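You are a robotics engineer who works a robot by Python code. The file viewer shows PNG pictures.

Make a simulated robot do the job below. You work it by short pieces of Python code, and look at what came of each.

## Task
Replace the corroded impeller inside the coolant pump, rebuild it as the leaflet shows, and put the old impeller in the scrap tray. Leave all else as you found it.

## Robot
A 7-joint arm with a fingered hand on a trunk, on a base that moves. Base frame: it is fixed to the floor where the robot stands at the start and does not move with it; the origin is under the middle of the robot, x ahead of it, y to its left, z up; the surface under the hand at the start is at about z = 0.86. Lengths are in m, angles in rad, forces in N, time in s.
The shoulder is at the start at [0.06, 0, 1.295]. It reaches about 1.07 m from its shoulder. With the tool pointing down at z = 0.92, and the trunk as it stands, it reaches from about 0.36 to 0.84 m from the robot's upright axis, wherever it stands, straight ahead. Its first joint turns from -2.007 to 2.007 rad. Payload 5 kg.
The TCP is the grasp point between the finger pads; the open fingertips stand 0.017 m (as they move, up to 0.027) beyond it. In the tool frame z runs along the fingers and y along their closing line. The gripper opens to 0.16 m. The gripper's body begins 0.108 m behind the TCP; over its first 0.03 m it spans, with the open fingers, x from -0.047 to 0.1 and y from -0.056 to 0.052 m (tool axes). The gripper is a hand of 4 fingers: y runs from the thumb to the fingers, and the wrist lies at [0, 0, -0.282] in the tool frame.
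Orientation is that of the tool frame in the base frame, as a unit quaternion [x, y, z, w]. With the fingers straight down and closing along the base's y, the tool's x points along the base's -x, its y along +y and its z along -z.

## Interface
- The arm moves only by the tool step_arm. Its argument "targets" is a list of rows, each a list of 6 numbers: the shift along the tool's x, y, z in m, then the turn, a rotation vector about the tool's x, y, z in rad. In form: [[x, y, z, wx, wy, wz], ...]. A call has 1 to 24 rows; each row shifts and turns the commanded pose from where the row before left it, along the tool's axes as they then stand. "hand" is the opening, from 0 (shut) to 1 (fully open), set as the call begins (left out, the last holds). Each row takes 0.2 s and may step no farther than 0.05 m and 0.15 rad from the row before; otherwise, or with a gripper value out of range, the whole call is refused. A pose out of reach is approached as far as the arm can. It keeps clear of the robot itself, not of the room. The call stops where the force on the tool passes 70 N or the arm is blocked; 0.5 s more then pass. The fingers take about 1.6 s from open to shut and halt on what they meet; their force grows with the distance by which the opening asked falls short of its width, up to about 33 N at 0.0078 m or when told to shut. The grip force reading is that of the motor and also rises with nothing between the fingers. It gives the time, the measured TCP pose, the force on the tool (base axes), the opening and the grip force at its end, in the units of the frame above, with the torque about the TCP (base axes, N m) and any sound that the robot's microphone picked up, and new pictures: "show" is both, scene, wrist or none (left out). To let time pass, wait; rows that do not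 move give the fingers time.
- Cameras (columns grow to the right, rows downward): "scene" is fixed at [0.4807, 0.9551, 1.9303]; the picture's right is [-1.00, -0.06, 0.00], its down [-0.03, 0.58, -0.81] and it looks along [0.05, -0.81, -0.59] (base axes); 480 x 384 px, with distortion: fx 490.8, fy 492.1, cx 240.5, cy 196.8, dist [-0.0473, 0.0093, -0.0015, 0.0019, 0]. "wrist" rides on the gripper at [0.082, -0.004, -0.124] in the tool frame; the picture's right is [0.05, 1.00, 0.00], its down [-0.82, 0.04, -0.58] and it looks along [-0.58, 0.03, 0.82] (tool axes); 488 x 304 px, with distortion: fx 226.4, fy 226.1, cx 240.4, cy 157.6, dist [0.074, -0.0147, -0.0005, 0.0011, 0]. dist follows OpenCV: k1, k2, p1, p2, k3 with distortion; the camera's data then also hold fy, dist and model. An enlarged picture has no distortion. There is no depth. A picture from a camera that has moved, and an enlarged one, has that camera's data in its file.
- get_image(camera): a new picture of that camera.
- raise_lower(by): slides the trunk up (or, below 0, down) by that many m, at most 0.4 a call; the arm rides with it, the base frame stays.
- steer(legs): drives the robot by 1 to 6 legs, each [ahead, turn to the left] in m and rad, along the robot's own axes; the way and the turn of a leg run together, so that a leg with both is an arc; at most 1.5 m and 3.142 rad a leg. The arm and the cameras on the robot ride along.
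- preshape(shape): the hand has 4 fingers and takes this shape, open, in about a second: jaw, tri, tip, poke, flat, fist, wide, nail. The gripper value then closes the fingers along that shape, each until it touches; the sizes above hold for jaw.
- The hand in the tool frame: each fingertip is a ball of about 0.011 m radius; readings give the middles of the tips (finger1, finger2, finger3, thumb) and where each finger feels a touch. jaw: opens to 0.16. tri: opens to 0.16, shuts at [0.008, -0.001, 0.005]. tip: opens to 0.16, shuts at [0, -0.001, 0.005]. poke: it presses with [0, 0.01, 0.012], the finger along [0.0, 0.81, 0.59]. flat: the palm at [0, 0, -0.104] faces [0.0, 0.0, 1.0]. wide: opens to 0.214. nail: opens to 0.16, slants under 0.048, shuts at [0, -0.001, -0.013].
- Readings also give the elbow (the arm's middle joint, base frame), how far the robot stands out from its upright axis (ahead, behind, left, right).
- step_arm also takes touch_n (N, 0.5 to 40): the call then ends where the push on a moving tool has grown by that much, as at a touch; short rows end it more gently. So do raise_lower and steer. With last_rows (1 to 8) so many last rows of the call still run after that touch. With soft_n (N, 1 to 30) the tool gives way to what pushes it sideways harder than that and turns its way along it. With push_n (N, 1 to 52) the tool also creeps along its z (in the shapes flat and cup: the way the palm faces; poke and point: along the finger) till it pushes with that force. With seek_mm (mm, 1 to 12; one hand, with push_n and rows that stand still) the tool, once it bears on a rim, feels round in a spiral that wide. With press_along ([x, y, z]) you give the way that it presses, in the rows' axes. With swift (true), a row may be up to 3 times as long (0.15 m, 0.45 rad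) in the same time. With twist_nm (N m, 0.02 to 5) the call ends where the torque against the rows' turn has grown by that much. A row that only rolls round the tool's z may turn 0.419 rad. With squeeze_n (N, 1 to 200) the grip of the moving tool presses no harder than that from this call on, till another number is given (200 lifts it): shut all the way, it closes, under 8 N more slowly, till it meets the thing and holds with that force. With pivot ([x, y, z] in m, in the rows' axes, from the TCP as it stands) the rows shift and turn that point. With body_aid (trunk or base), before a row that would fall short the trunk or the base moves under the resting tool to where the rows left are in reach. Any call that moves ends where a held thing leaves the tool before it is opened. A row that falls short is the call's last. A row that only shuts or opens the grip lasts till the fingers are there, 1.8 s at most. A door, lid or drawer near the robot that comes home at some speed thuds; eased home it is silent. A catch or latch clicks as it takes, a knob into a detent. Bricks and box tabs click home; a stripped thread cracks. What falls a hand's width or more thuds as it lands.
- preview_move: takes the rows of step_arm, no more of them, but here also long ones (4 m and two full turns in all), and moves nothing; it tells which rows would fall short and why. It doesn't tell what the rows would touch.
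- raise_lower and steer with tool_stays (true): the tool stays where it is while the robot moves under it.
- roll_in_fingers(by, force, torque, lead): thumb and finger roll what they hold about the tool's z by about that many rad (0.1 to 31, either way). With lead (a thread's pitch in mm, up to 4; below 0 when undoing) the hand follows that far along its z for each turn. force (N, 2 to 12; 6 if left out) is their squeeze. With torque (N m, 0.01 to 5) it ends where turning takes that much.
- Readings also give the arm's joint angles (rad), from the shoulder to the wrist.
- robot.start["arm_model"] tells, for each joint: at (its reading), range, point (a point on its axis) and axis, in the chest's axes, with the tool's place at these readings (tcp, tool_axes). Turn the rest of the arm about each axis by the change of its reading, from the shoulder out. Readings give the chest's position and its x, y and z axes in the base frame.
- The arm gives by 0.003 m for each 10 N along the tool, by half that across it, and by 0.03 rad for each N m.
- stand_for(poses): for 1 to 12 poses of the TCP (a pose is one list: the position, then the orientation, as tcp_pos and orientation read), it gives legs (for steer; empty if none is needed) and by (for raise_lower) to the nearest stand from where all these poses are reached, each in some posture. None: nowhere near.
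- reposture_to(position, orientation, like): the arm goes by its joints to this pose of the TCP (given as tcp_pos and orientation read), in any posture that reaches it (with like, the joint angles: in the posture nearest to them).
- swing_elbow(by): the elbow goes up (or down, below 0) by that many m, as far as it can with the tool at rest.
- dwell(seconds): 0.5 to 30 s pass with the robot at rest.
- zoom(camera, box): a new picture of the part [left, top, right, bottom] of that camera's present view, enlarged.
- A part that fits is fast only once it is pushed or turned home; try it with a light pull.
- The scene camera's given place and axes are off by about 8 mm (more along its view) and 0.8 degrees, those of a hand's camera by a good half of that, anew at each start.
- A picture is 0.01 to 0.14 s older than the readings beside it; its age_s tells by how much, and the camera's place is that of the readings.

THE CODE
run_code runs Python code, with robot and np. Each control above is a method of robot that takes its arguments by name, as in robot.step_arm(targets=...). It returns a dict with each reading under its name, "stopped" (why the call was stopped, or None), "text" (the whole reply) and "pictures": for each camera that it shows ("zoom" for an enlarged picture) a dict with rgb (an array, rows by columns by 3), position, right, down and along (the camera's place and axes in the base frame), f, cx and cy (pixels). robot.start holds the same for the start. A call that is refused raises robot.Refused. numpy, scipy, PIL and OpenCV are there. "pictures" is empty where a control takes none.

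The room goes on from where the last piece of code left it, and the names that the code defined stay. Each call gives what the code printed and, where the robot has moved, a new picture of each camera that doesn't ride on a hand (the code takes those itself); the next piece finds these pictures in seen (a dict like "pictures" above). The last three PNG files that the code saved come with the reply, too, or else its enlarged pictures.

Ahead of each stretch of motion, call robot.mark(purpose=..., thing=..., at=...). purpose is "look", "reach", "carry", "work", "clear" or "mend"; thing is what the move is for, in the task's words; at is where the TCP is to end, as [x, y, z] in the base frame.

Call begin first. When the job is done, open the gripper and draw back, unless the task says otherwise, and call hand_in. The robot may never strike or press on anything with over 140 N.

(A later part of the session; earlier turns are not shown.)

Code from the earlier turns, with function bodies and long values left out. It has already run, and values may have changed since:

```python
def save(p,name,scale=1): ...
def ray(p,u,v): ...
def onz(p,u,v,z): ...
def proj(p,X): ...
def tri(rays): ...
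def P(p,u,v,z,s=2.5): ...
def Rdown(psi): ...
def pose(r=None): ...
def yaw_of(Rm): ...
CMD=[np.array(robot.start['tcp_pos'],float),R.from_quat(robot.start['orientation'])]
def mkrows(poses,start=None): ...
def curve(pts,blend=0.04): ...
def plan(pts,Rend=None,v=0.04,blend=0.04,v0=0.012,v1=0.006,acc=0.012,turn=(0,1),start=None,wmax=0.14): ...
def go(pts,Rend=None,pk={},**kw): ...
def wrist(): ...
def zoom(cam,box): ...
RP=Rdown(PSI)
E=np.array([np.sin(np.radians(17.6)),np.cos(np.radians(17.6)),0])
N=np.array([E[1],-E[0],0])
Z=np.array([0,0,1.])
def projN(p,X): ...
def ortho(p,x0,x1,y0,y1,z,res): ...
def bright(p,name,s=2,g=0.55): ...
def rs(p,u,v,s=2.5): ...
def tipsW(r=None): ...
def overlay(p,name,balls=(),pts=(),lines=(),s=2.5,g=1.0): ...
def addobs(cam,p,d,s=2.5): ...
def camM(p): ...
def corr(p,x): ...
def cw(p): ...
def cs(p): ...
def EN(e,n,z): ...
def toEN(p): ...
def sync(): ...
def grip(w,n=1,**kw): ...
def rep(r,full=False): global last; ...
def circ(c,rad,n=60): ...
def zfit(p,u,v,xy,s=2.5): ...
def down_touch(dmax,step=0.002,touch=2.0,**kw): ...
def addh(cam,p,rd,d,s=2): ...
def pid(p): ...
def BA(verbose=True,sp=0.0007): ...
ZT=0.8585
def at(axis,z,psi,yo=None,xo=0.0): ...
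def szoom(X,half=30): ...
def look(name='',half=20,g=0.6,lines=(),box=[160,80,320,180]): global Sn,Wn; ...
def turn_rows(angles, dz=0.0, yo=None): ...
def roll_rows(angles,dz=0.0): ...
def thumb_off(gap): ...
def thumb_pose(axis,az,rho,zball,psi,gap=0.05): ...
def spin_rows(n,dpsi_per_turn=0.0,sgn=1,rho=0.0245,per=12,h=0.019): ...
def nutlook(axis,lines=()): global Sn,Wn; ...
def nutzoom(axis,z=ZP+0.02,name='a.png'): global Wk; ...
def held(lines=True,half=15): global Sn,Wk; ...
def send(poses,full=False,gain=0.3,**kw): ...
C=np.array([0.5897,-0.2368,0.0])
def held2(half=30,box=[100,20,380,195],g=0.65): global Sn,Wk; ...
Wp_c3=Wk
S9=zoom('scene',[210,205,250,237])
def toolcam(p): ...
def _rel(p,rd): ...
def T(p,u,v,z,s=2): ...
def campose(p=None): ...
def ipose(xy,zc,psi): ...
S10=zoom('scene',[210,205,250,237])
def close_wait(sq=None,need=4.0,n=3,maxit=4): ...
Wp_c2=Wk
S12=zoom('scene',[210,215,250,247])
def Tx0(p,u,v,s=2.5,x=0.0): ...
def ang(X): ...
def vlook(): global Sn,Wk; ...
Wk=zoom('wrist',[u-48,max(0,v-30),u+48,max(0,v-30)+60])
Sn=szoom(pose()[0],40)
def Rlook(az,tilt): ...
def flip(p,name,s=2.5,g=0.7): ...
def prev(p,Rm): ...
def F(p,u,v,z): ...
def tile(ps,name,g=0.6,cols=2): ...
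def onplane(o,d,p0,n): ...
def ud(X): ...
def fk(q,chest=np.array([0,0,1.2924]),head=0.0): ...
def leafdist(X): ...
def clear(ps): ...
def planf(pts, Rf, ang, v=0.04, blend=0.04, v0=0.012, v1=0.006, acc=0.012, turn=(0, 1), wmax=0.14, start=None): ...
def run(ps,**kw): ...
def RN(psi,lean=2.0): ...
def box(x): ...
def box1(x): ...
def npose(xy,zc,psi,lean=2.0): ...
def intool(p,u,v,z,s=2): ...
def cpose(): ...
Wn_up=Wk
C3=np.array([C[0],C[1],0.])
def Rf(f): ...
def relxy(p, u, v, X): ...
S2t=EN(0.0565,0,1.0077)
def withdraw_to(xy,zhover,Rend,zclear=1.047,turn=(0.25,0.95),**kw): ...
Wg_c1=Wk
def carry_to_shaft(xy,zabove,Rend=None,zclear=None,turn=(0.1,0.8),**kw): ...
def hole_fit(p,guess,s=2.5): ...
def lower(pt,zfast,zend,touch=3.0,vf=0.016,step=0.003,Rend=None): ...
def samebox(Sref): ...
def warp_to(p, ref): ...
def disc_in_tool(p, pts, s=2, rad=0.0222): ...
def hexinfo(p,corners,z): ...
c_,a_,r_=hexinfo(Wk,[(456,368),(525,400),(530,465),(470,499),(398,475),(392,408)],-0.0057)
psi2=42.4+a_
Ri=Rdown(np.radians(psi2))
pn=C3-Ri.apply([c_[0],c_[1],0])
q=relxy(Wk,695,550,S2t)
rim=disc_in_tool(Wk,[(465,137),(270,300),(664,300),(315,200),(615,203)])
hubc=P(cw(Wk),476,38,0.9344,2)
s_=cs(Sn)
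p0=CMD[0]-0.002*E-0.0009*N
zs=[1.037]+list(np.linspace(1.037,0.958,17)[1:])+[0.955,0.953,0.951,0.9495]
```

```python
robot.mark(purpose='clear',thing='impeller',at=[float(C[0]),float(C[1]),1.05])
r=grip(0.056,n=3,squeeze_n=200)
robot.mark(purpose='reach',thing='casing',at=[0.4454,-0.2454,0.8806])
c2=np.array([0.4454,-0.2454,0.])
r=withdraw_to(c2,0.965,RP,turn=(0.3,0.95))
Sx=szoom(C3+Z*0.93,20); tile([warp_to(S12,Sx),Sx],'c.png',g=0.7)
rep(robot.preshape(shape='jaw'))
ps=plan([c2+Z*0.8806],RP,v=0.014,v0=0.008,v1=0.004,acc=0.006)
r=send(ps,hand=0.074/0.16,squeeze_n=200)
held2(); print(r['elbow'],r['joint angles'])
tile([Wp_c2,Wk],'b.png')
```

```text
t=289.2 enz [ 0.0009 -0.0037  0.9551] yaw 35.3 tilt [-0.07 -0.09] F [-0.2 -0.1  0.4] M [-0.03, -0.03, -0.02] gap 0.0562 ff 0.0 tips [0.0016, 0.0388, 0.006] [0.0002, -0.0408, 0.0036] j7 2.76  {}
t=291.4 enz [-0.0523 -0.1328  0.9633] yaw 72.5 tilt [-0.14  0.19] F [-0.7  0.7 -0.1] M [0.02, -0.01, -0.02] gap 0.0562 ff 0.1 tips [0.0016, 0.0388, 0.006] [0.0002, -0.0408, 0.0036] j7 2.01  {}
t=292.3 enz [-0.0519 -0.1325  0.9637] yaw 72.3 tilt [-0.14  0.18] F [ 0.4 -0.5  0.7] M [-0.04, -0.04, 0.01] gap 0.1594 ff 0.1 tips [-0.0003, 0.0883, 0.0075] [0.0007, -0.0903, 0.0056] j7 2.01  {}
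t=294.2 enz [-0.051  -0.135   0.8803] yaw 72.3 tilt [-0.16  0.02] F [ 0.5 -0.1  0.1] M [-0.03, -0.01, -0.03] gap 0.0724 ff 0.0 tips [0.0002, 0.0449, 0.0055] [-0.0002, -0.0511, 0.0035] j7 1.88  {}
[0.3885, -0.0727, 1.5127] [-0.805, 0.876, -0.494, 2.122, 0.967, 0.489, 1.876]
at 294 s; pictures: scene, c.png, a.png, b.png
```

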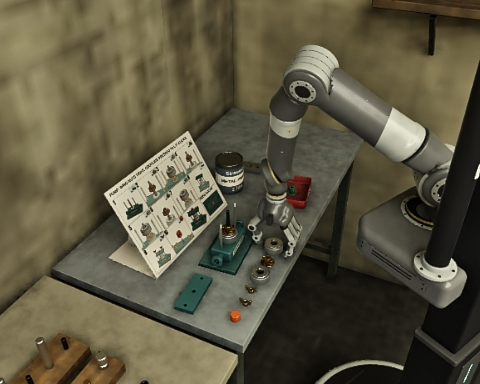

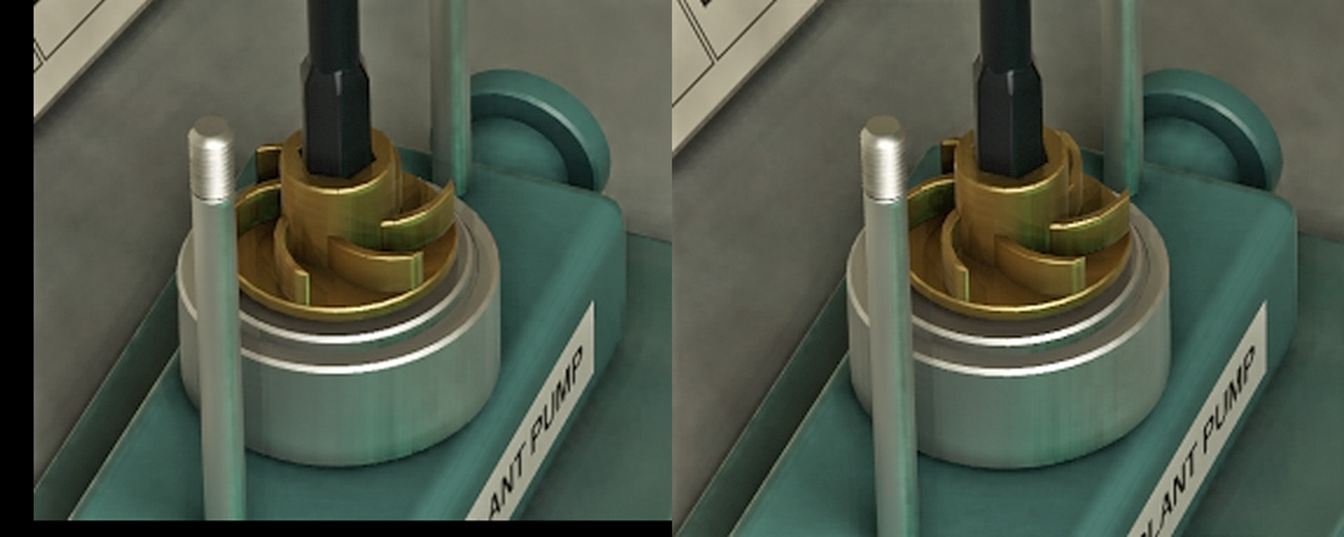

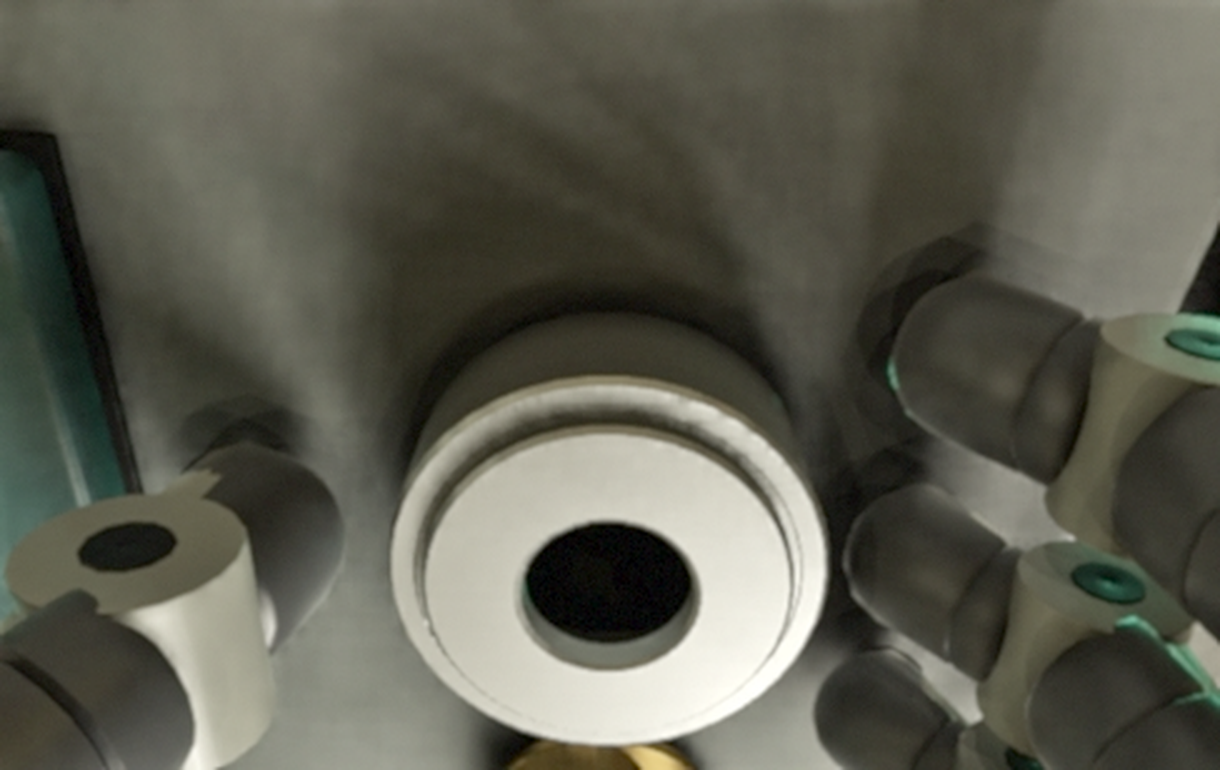

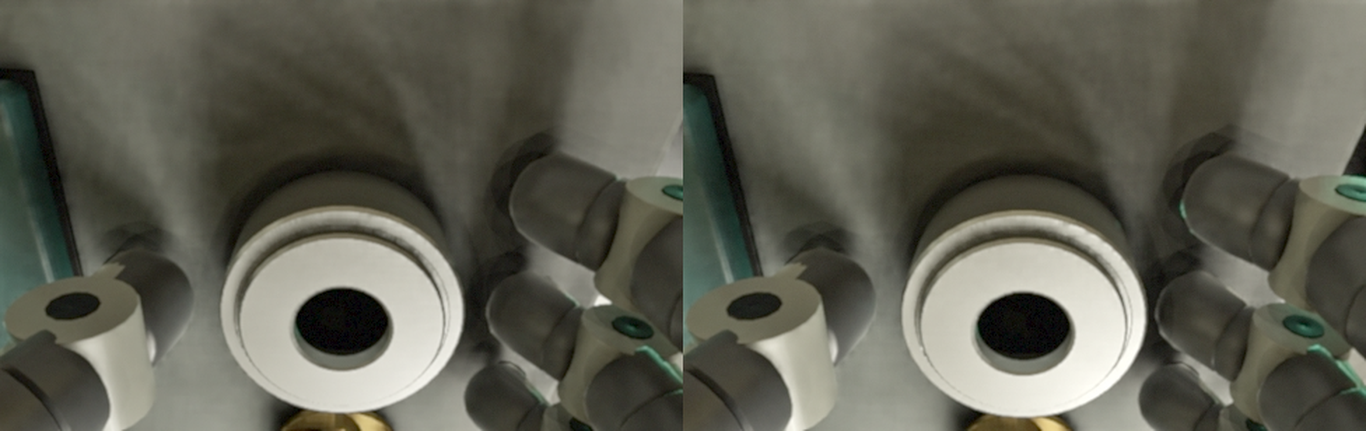

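```python
from scipy import ndimage as ndi
def darkhole(p,u0=243,v0=233):
    g=p['rgb'].astype(float).mean(2); m=ndi.gaussian_filter(g,1.0)<0.35*np.median(g[v0-52:v0-42,u0-15:u0+15])
    lab,n=ndi.label(m); k=lab[v0,u0]; vv,uu=np.nonzero(lab==k)
    return uu.mean(),vv.mean(),len(uu)
print(darkhole(Wg_c1))
def casing_off(p):
    u1,v1,_=darkhole(Wg_c1); u,v,n=darkhole(p); print('hole',u,v,n)
    return np.array([0.0011,-0.0013,0])+T(p,u,v,-0.005,1)-T(Wg_c1,u1,v1,-0.005,1)
r=close_wait(14,need=11,n=4)
held2(); Wg_c2=Wk; off=casing_off(Wk); print(off)
pt=C3-RP.apply(off); print(toEN(pt+Z))
robot.mark(purpose='carry',thing='casing',at=[float(pt[0]),float(pt[1]),0.953])
if np.linalg.norm(off)<0.005:
    p0=CMD[0].copy(); d=(pt-p0*[1,1,0]); d/=np.linalg.norm(d)
    r=go([p0+Z*0.05,pt-d*0.085+Z*1.058,pt+Z*1.058,pt+Z*1.03,pt+Z*0.966],RP,pk=dict(v=0.028,v0=0.006,blend=0.018,v1=0.005,acc=0.006))
held2()
```

```text
(np.float64(239.75083426028922), np.float64(235.54690396737115), 2697)
t=295.9 enz [-0.0509 -0.1353  0.8803] yaw 72.3 tilt [-0.14  0.18] F [0.1 0.3 0. ] M [0.0, -0.01, 0.01] gap 0.0478 ff 5.2 tips [0.0003, 0.0389, 0.0071] [0.0001, -0.0433, 0.0041] j7 1.87  {'touch': [[0.0224, 0.0188, 0.0073], None, [-0.0211, 0.0196, 0.0059], [-0.0004, -0.0308, 0.0045]]}
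t=296.4 enz [-0.0509 -0.1348  0.88  ] yaw 72.3 tilt [-0.16  0.02] F [-0.   0.4  0.4] M [0.03, 0.03, 0.02] gap 0.0452 ff 14.2 tips [0.0004, 0.0368, 0.006] [-0.0005, -0.0395, 0.0041] j7 1.88  {'touch': [[0.0231, 0.0166, 0.0058], [-0.0004, 0.0306, 0.0069], [-0.023, 0.0178, 0.0062], [-0.0002, -0.0293, 0.0041]]}
hole 244.65220561429092 234.03791469194312 2743
[0.0018 0.0003 0.    ]
[0.0018 0.0003 1.    ]
t=300.1 enz [ 0.0005 -0.0006  0.966 ] yaw 72.2 tilt [-0.14  0.18] F [-0.  -0.1 -2.4] M [-0.04, 0.0, 0.0] gap 0.0445 ff 13.7 tips [0.0006, 0.0376, 0.0064] [-0.0005, -0.0395, 0.0041] j7 2.24  {'touch': [[0.0239, 0.0164, 0.0058], [-0.0014, 0.029, 0.0068], [-0.0231, 0.018, 0.0062], [-0.0007, -0.0294, 0.004]]}
at 300 s; pictures: scene, a.png, b.png
```

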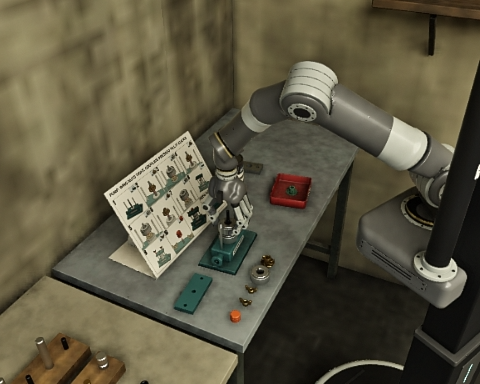

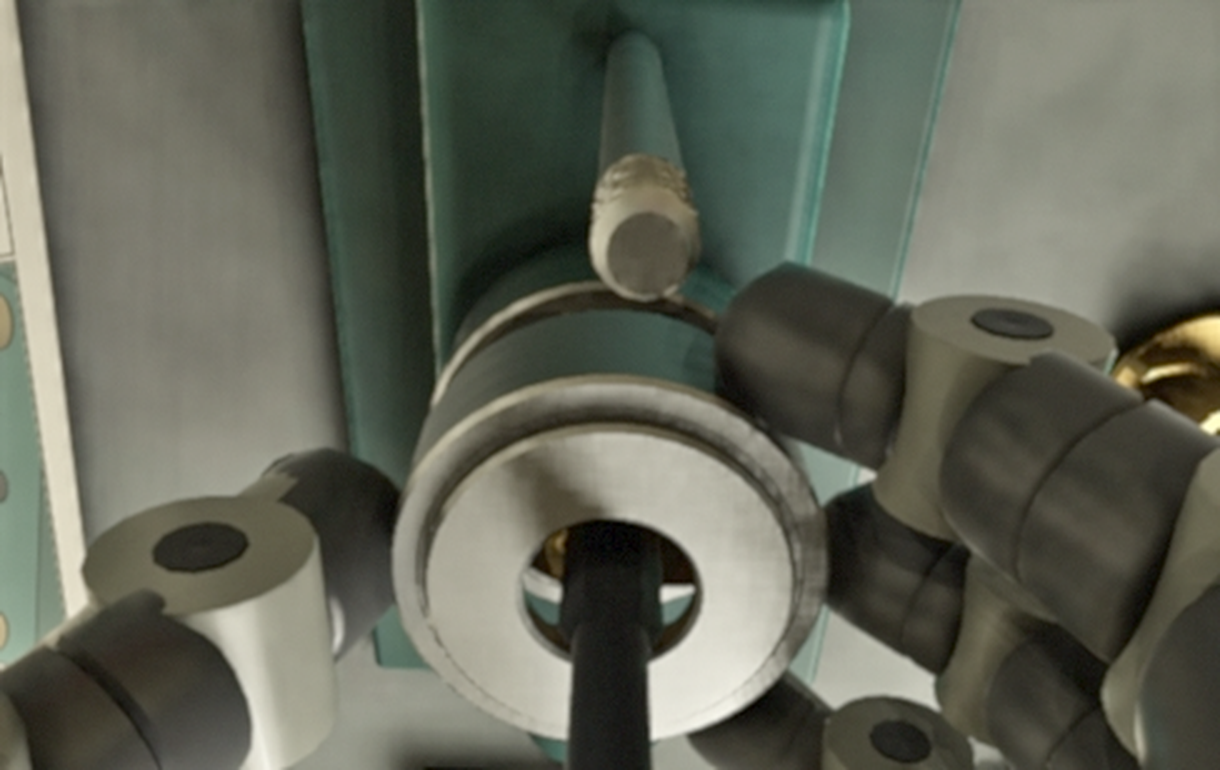

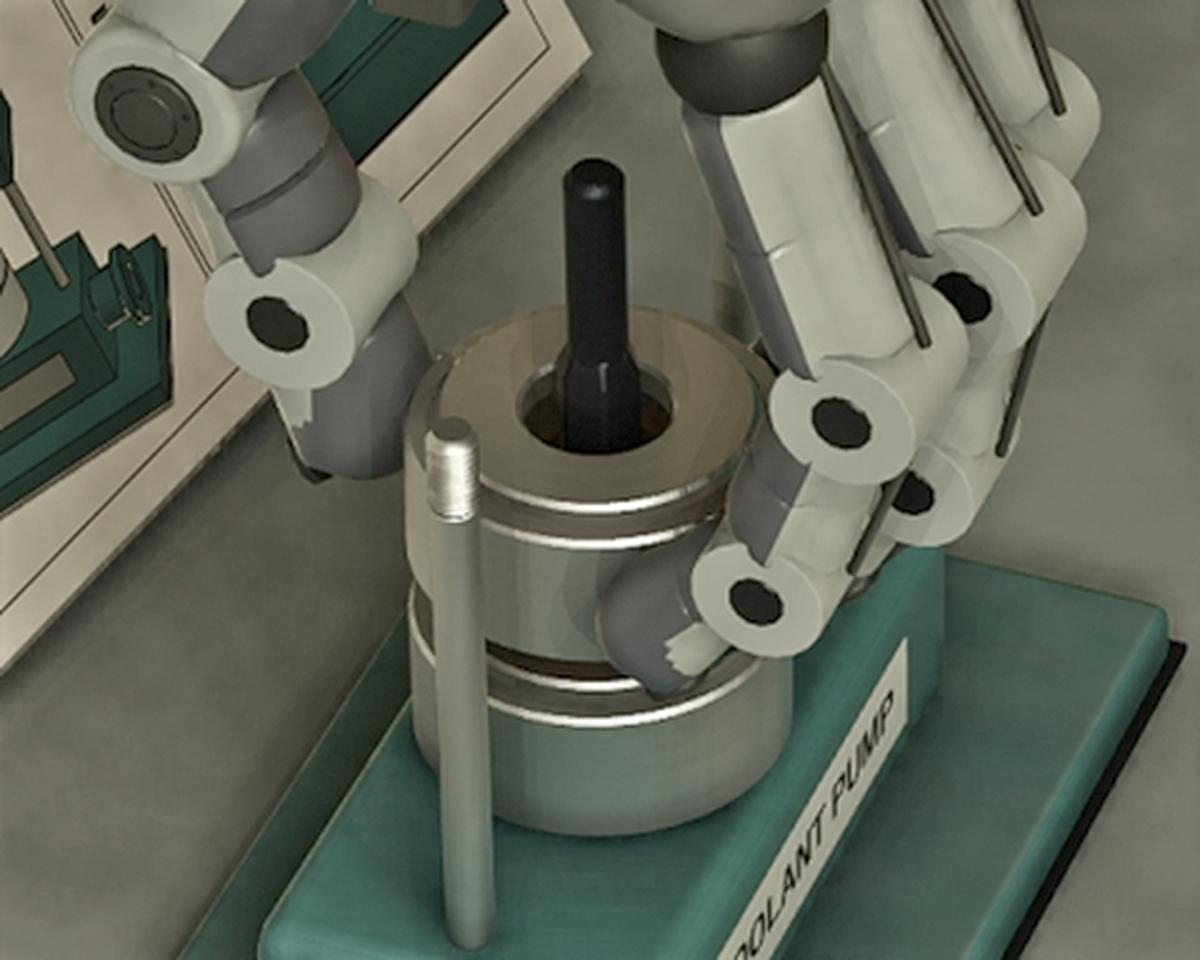

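```python
p0=CMD[0]-0.0003*N
r=send([(np.array([p0[0],p0[1],z]),CMD[1]) for z in (0.962,0.958,0.9555,0.9535,0.952,0.9505)],touch_n=4.0)
print(r['ft_force'])
if pose()[0][2]<0.9565:
    robot.mark(purpose='clear',thing='casing',at=[float(C[0]),float(C[1]),1.05])
    r=grip(0.074,n=3,squeeze_n=200)
    i3=np.array([0.4665,-0.1788,0.])
    robot.mark(purpose='reach',thing='impeller',at=[0.4665,-0.1788,0.8795])
    r=withdraw_to(i3,0.965,Rdown(np.radians(99)),turn=(0.3,0.95))
    rep(robot.preshape(shape='tip'))
Sx=szoom(C3+Z*0.955,20); tile([warp_to(S10,Sx),Sx],'c.png',g=0.7)
Wk=zoom('wrist',[190,40,290,103]); bright(Wk,'a.png',2,0.6)
```

```text
t=301.9 enz [ 0.0014 -0.0005  0.9533] yaw 72.3 tilt [-0.16  0.02] F [-1.  -0.5 -0.7] M [0.02, 0.06, 0.02] gap 0.0445 ff 14.1 tips [0.0006, 0.0376, 0.0064] [-0.0005, -0.0395, 0.0041] j7 2.24 STOP:stopped in row 6: the force on the tool changed by as much as was asked; the commanded pose now lies on the row's line, as far along as the tool got {'touch': [[0.0226, 0.017, 0.006], [-0.0006, 0.0283, 0.0065], [-0.0239, 0.0184, 0.0058], [0.0003, -0.0309, 0.0044]], 'stopped in row 6': "the force on the tool changed by as much as was asked; the commanded pose now lies on the row's line, as far along as the tool got"}
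   >> stopped in row 6: the force on the tool changed by as much as was asked; the commanded pose now lies on the row's line, as far along as the tool got
[-0.8, -0.8, -0.7]
t=303.4 enz [ 0.0016 -0.0003  0.9531] yaw 72.3 tilt [-0.14  0.18] F [ 0.2 -0.3  0.2] M [0.0, -0.01, 0.01] gap 0.0742 ff 0.0 tips [-0.0002, 0.0478, 0.0067] [0.0004, -0.0496, 0.0047] j7 2.24  {}
t=305.7 enz [ 0.0168 -0.1338  0.9673] yaw 99.1 tilt [0. 0.] F [0.2 0.4 0.3] M [0.04, -0.03, 0.0] gap 0.0745 ff 0.1 tips [-0.0002, 0.0478, 0.0067] [0.0004, -0.0496, 0.0047] j7 1.81  {}
t=306.6 enz [ 0.0173 -0.1335  0.9674] yaw 99.1 tilt [0. 0.] F [-0.3 -0.   0.1] M [0.02, -0.01, -0.01] gap 0.1591 ff 0.0 tips [0.0, 0.0906, 0.0071] [0.0007, -0.0897, 0.0055] j7 1.81  {}
at 307 s; pictures: scene, c.png, a.png
```

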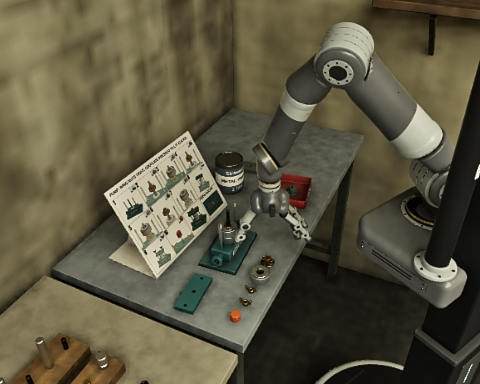

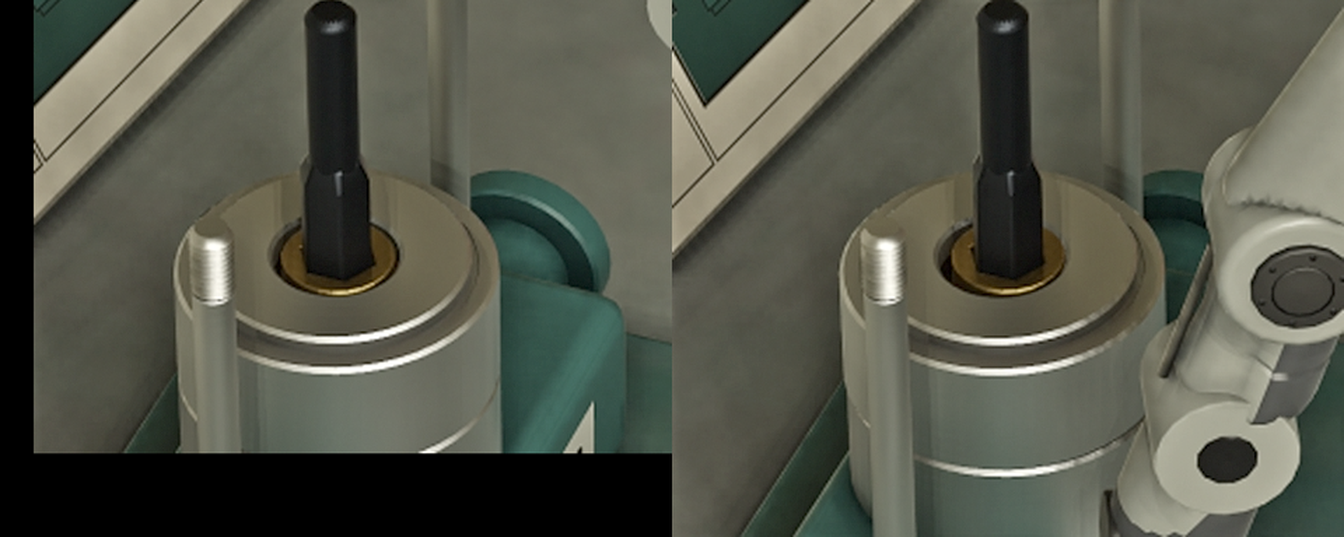

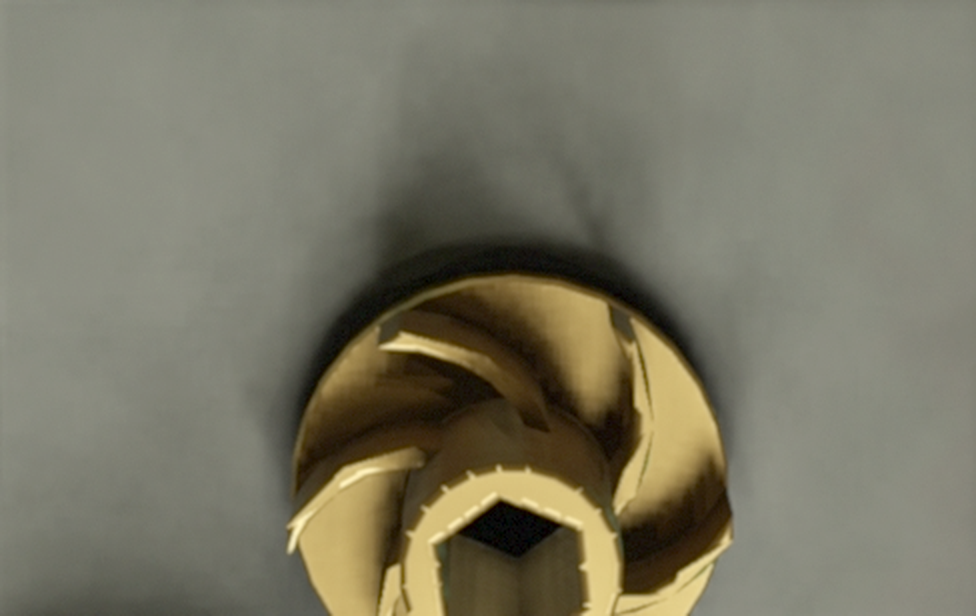

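```python
Wk=zoom('wrist',[190,65,290,128]); w=cw(Wk); bright(Wk,'c.png',2,0.6)
Wq=zoom('wrist',[190,40,290,103]); w=cw(Wq)
V=np.array([P(w,*uv,ZT+0.0112,2) for uv in [(290,550),(733,535),(382,346),(632,338)]]); cen=(V[0]+V[1])/2
rimp=np.array([P(w,*uv,ZT+0.002,2) for uv in [(510,272),(292,490),(729,490),(350,340),(670,337)]])
print(cen,circ(rimp[:,:2]),[np.degrees(np.arctan2(*(v-cen)[1::-1])).round(1) for v in V],campose(Wq)[0],CMD[0])
```

```text
Traceback (most recent call last):
  File "code132", line 5, in <module>
    print(cen,circ(rimp[:,:2]),[np.degrees(np.arctan2(*(v-cen)[1::-1])).round(1) for v in V],campose(Wq)[0],CMD[0])
              ~~~~^^^^^^^^^^^^
TypeError: circ() missing 1 required positional argument: 'rad'
at 307 s; pictures: c.png
```

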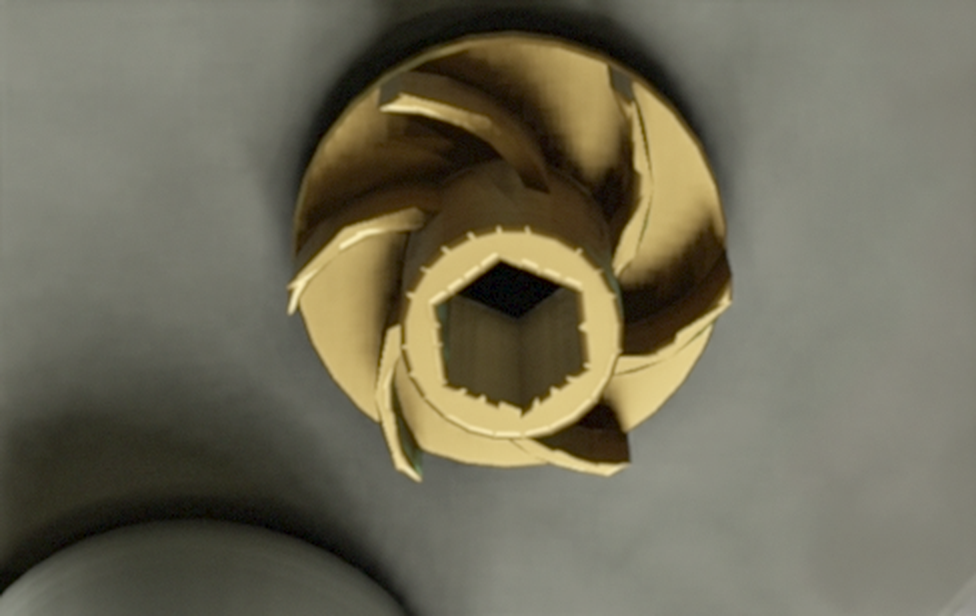

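```python
w=cw(Wk)
V=np.array([P(w,*uv,ZT+0.0112,2) for uv in [(290,313),(733,298),(382,105),(632,98),(420,480),(630,465)]]); cen=V.mean(0)
va=np.degrees(np.angle(np.mean(np.exp(6j*np.arctan2(V[:,1]-cen[1],V[:,0]-cen[0]))))/6); print(cen,va,P(w,512,333,ZT+0.0223,2),campose(Wk)[0],CMD[0])
psi3=va+180-90+0.5; Rg=Rdown(np.radians(psi3)); print(psi3)
pg=(cen+(CMD[0]-campose(Wk)[0])*0.7)*[1,1,0]-Rg.apply([0,0.0005,0])
ps=plan([pg+Z*0.93,pg+Z*0.8835],Rg,v=0.011,v0=0.008,v1=0.004,acc=0.006,turn=(0,0.5)); print(len(ps))
r=send(ps,hand=0.058/0.16,squeeze_n=200)
held()
```

```text
[ 0.4653 -0.1789  0.8697] 14.353554169419498 [ 0.4658 -0.1796  0.8808] [ 0.4678 -0.1786  0.9669] [ 0.4667 -0.1792  0.9657]
104.85355416941951
8
t=308.7 enz [ 0.0167 -0.1364  0.8841] yaw 104.8 tilt [0. 0.] F [-0.1 -0.2  0.2] M [-0.02, -0.03, 0.0] gap 0.0544 ff 0.0 tips [0.0001, 0.0287, 0.0046] [0.0001, -0.0436, 0.0025] j7 1.62  {'touch': [None, [0.0007, 0.023, 0.012], None, None]}
at 309 s; pictures: scene, a.png, b.png
```

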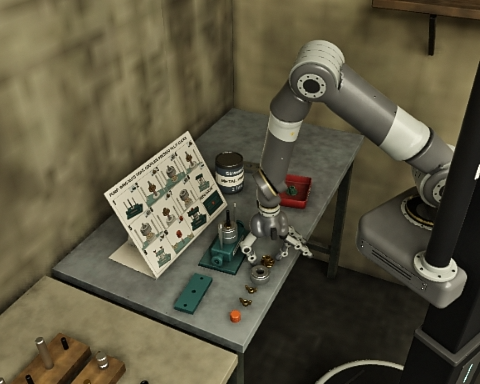

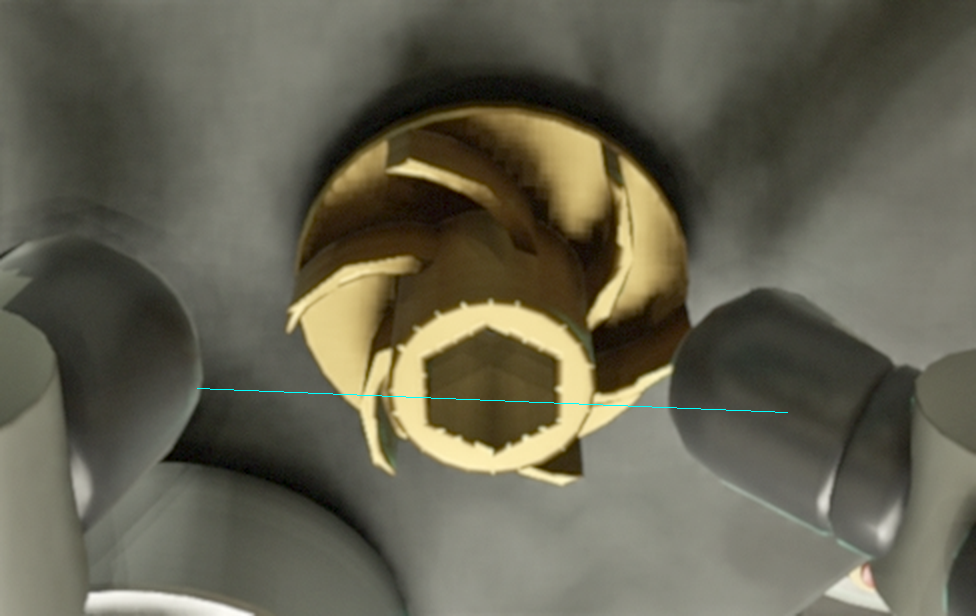

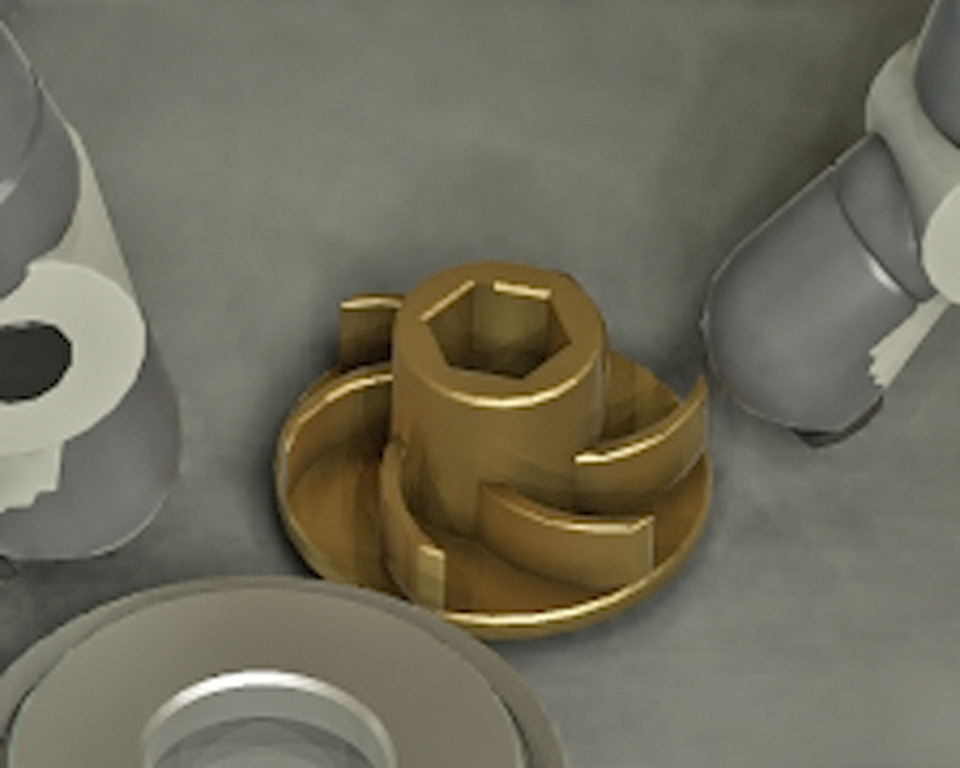

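```python
p1=CMD[0].copy()
r=send([(p1,CMD[1]),(p1-Z*0.0005,CMD[1])]+[(np.array([p1[0],p1[1],z]),CMD[1]) for z in (0.881,0.8795,0.8785,0.878)],touch_n=1.5,hand=0.063/0.16)
print(r['fingertips'])
held(); Wpre=Wk
if pose()[0][2]<0.8812 and r['fingertips'][1][1]>0.034:
    r=close_wait(12,need=8)
held(); Wg_i3=Wk; bright(Wpre,'c.png',2,0.6)
```

```text
t=311.1 enz [ 0.0164 -0.1358  0.8782] yaw 104.8 tilt [0. 0.] F [-0.9  0.2  0.8] M [-0.03, 0.05, -0.01] gap 0.0624 ff 0.1 tips [-0.001, 0.0423, 0.0062] [-0.0002, -0.0435, 0.0037] j7 1.62 STOP:stopped in row 6: the force on the tool changed by as much as was asked; the commanded pose now lies on the row's line, as far along as the tool got {'touch': [None, [0.0003, 0.0416, 0.0191], None, None], 'stopped in row 6': "the force on the tool changed by as much as was asked; the commanded pose now lies on the row's line, as far along as the tool got"}
   >> stopped in row 6: the force on the tool changed by as much as was asked; the commanded pose now lies on the row's line, as far along as the tool got
[[0.0301, 0.1225, -0.013], [-0.001, 0.0423, 0.0062], [-0.0307, 0.1221, -0.0119], [-0.0002, -0.0435, 0.0037]]
t=312.4 enz [ 0.0167 -0.1356  0.8784] yaw 104.8 tilt [0. 0.] F [ 0.2 -0.1  1.3] M [0.02, -0.09, -0.03] gap 0.0382 ff 11.8 tips [0.0005, 0.0314, 0.0067] [0.0002, -0.031, 0.0037] j7 1.62  {'touch': [None, [0.0008, 0.023, 0.0063], None, [-0.0014, -0.0256, 0.0086]]}
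at 312 s; pictures: scene, a.png, b.png, c.png
```

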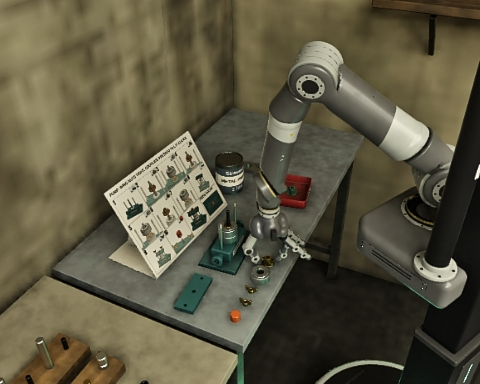

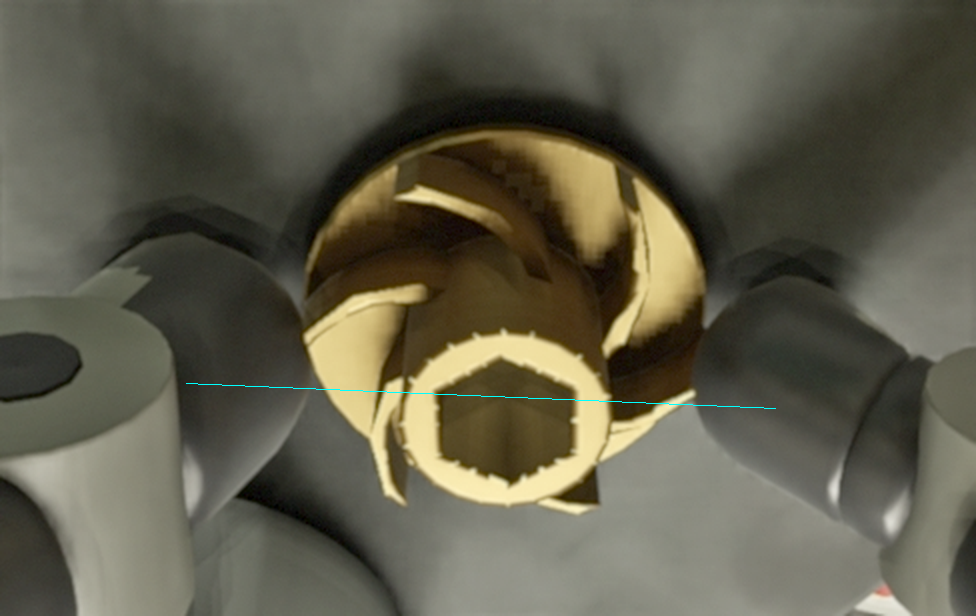

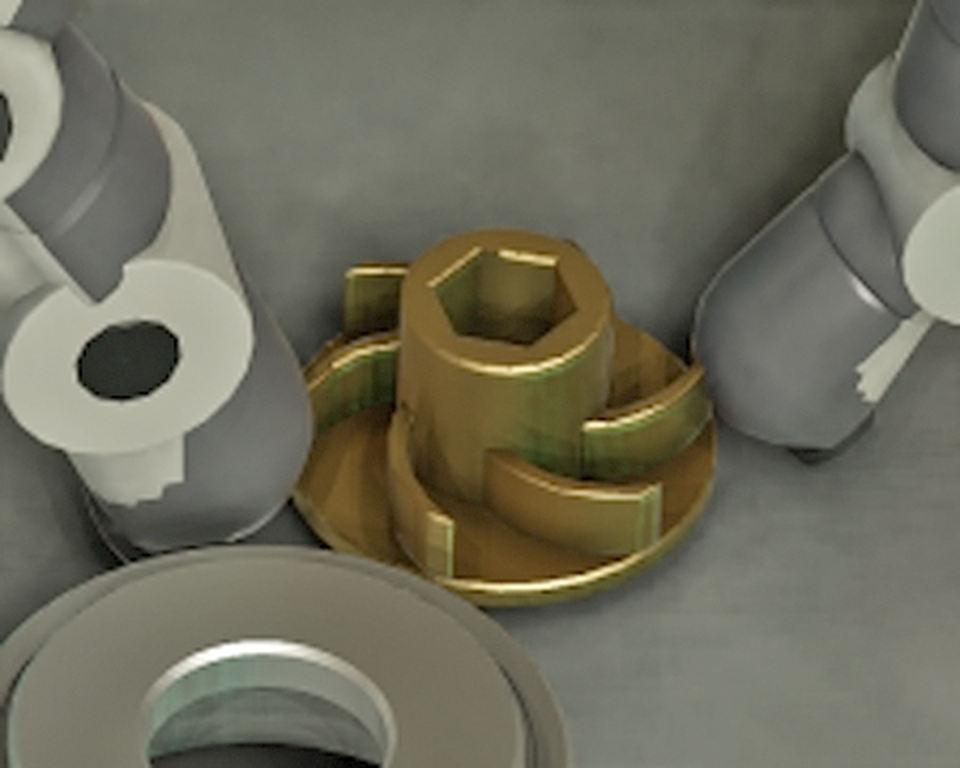

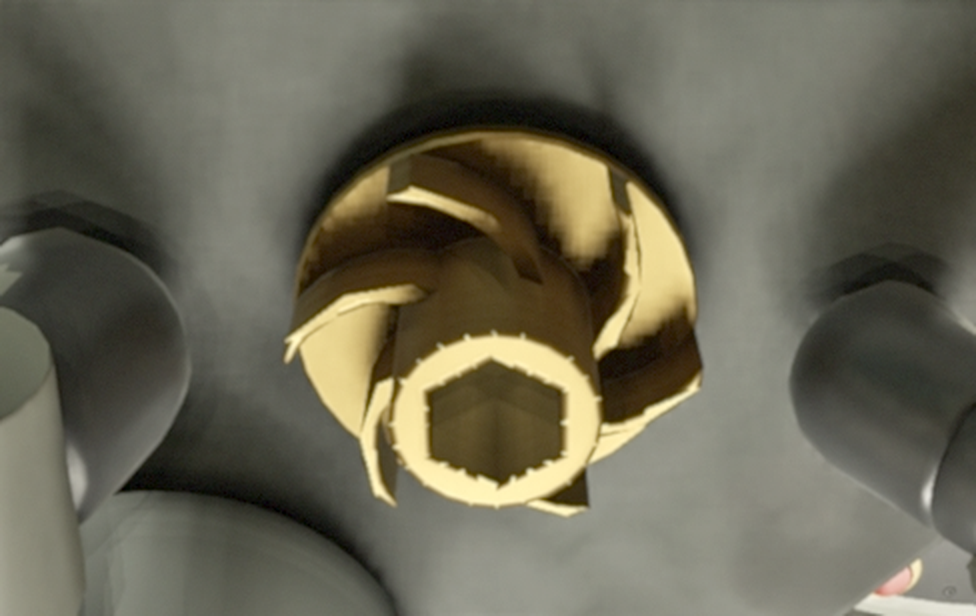

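```python
Rn=Rdown(np.radians(99)); off=np.array([-0.0003,0.0007,0])+T(Wk,506,419,-0.0012)-T(Wn_up,493,421,-0.0012); print(off)
pn=C3-Rn.apply(off)+0.0003*E-0.0006*N
robot.mark(purpose='carry',thing='impeller',at=[float(pn[0]),float(pn[1]),0.981])
r=carry_to_shaft(pn,1.043,Rn)
held()
```

```text
[0.    0.002 0.   ]
t=314.9 enz [ 0.0021 -0.0003  1.0444] yaw 99.4 tilt [-0.06 -0.15] F [-0.1  0.1 -0.9] M [-0.05, 0.02, -0.01] gap 0.0381 ff 11.6 tips [0.0005, 0.0314, 0.0067] [0.0002, -0.0301, 0.0047] j7 1.88  {'touch': [None, [0.0009, 0.0234, 0.0057], None, [-0.0008, -0.021, 0.0048]]}
at 315 s; pictures: scene, a.png, b.png
```

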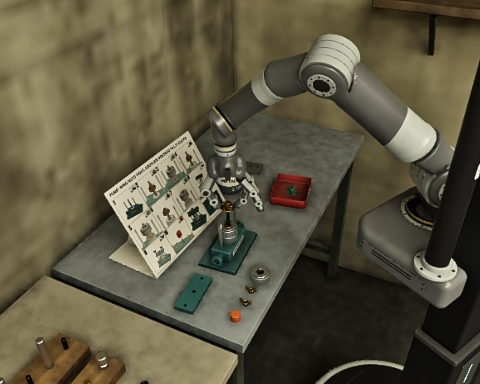

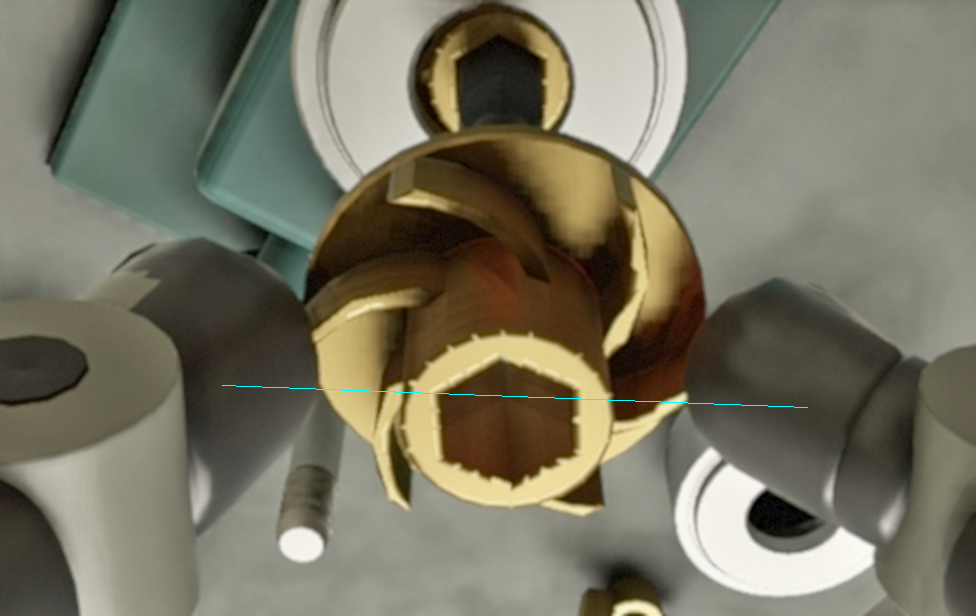

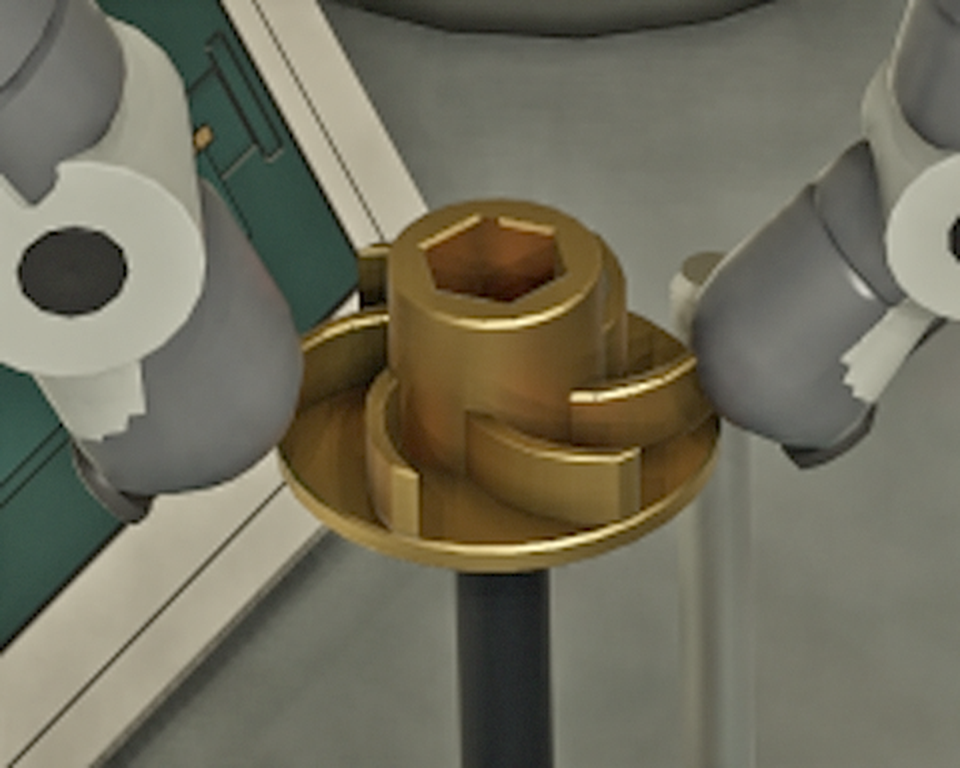

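```python
p0=CMD[0]-0.0003*E-0.0002*N
zs=list(np.linspace(p0[2],0.985,13)[1:])+[0.982,0.980,0.978,0.9765]
r=send([(np.array([p0[0],p0[1],z]),CMD[1]) for z in zs],touch_n=4.0)
held()
```

```text
t=318.4 enz [ 0.002  -0.0002  0.9779] yaw 99.3 tilt [0.06 0.15] F [ 0.5 -0.2  2.5] M [-0.01, 0.03, -0.03] gap 0.0387 ff 12.1 tips [0.0, 0.0294, 0.0061] [0.0002, -0.0301, 0.0047] j7 1.86  {'touch': [None, [0.0011, 0.0231, 0.0059], None, [-0.0012, -0.0212, 0.0053]]}
at 318 s; pictures: scene, a.png, b.png
```

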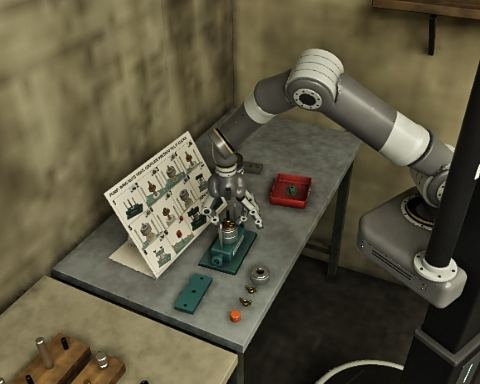

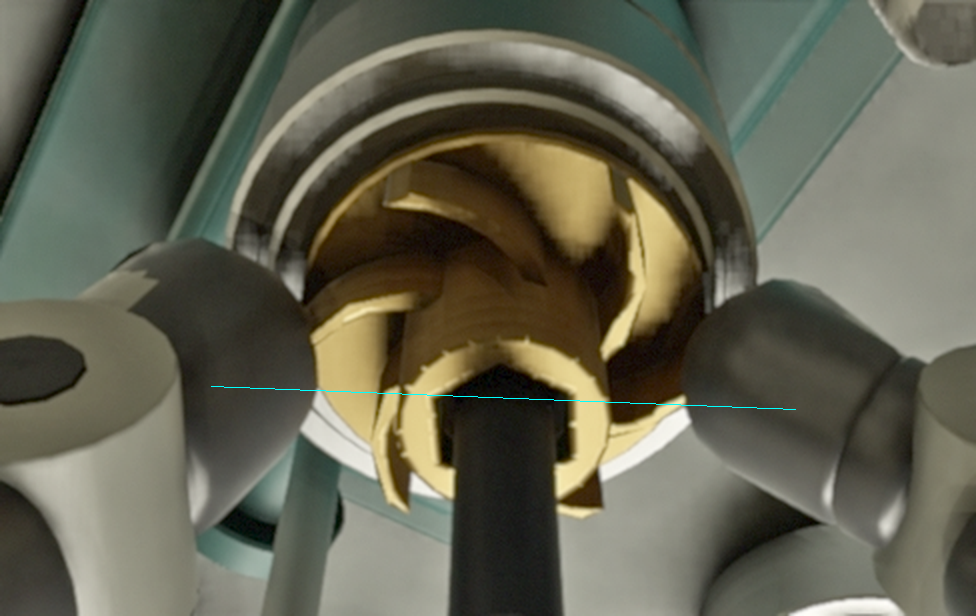

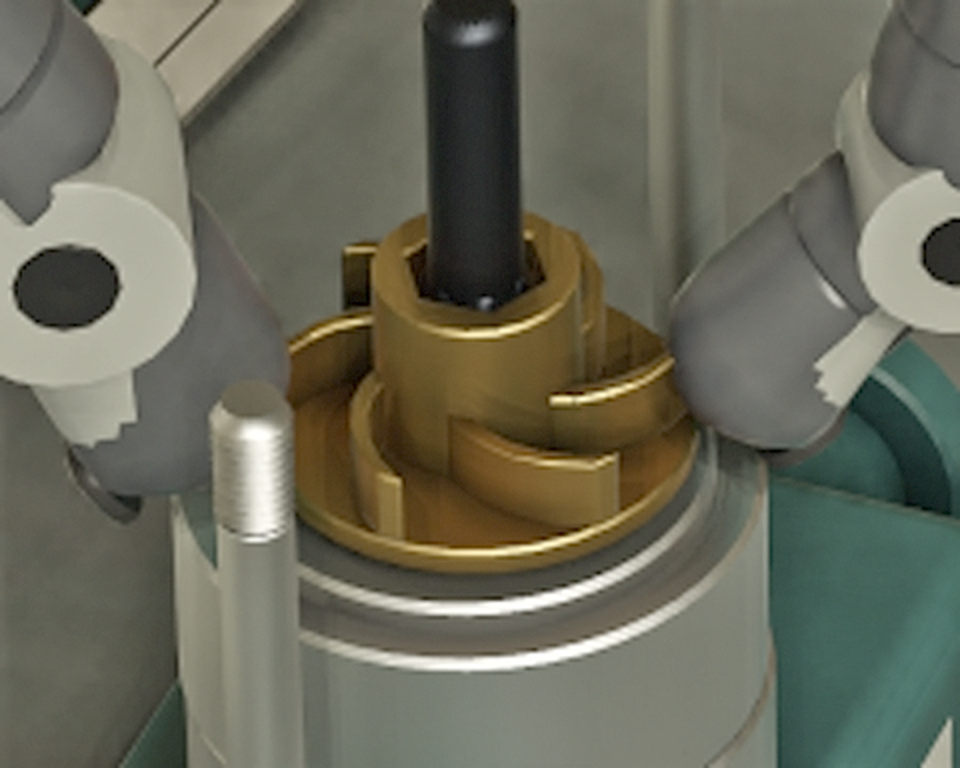

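```python
robot.mark(purpose='clear',thing='impeller',at=[float(C[0]),float(C[1]),1.05])
r=grip(0.056,n=3,squeeze_n=200)
c3=np.array([0.4867,-0.1150,0.])
robot.mark(purpose='reach',thing='casing',at=[0.4867,-0.115,0.8806])
r=withdraw_to(c3,0.965,RP,turn=(0.3,0.95))
Sx=szoom(C3+Z*0.97,20); tile([warp_to(S9,Sx),Sx],'c.png',g=0.7)
rep(robot.preshape(shape='jaw'))
ps=plan([c3+Z*0.8806],RP,v=0.014,v0=0.008,v1=0.004,acc=0.006)
r=send(ps,hand=0.076/0.16,squeeze_n=200)
held2(); tile([Wp_c3,Wk],'b.png')
```

```text
t=320.1 enz [ 0.0013 -0.0005  0.9767] yaw 99.3 tilt [0.06 0.15] F [-0.2 -0.2  0.8] M [-0.02, -0.01, -0.01] gap 0.0564 ff 0.1 tips [-0.0002, 0.0384, 0.0059] [-0.0004, -0.0399, 0.0048] j7 1.86  {}
t=322.4 enz [ 0.0848 -0.1349  0.9634] yaw 72.4 tilt [0.18 0.14] F [ 0.  -0.3 -1. ] M [0.03, -0.02, 0.04] gap 0.0564 ff 0.0 tips [-0.0002, 0.0384, 0.0059] [-0.0004, -0.0399, 0.0048] j7 2.30  {}
t=323.3 enz [ 0.0849 -0.1346  0.9637] yaw 72.6 tilt [0.25 0.04] F [0.5 0.3 0.2] M [-0.04, 0.0, 0.0] gap 0.16 ff 0.2 tips [0.0001, 0.0889, 0.0077] [0.0005, -0.0899, 0.005] j7 2.30  {}
t=325.2 enz [ 0.086  -0.1348  0.8794] yaw 72.6 tilt [0.19 0.14] F [-0.8 -0.4 -0.4] M [0.02, 0.02, 0.02] gap 0.0727 ff 0.1 tips [0.0006, 0.0449, 0.0063] [-0.0001, -0.051, 0.0034] j7 2.15  {}
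at 325 s; pictures: scene, c.png, a.png, b.png
```

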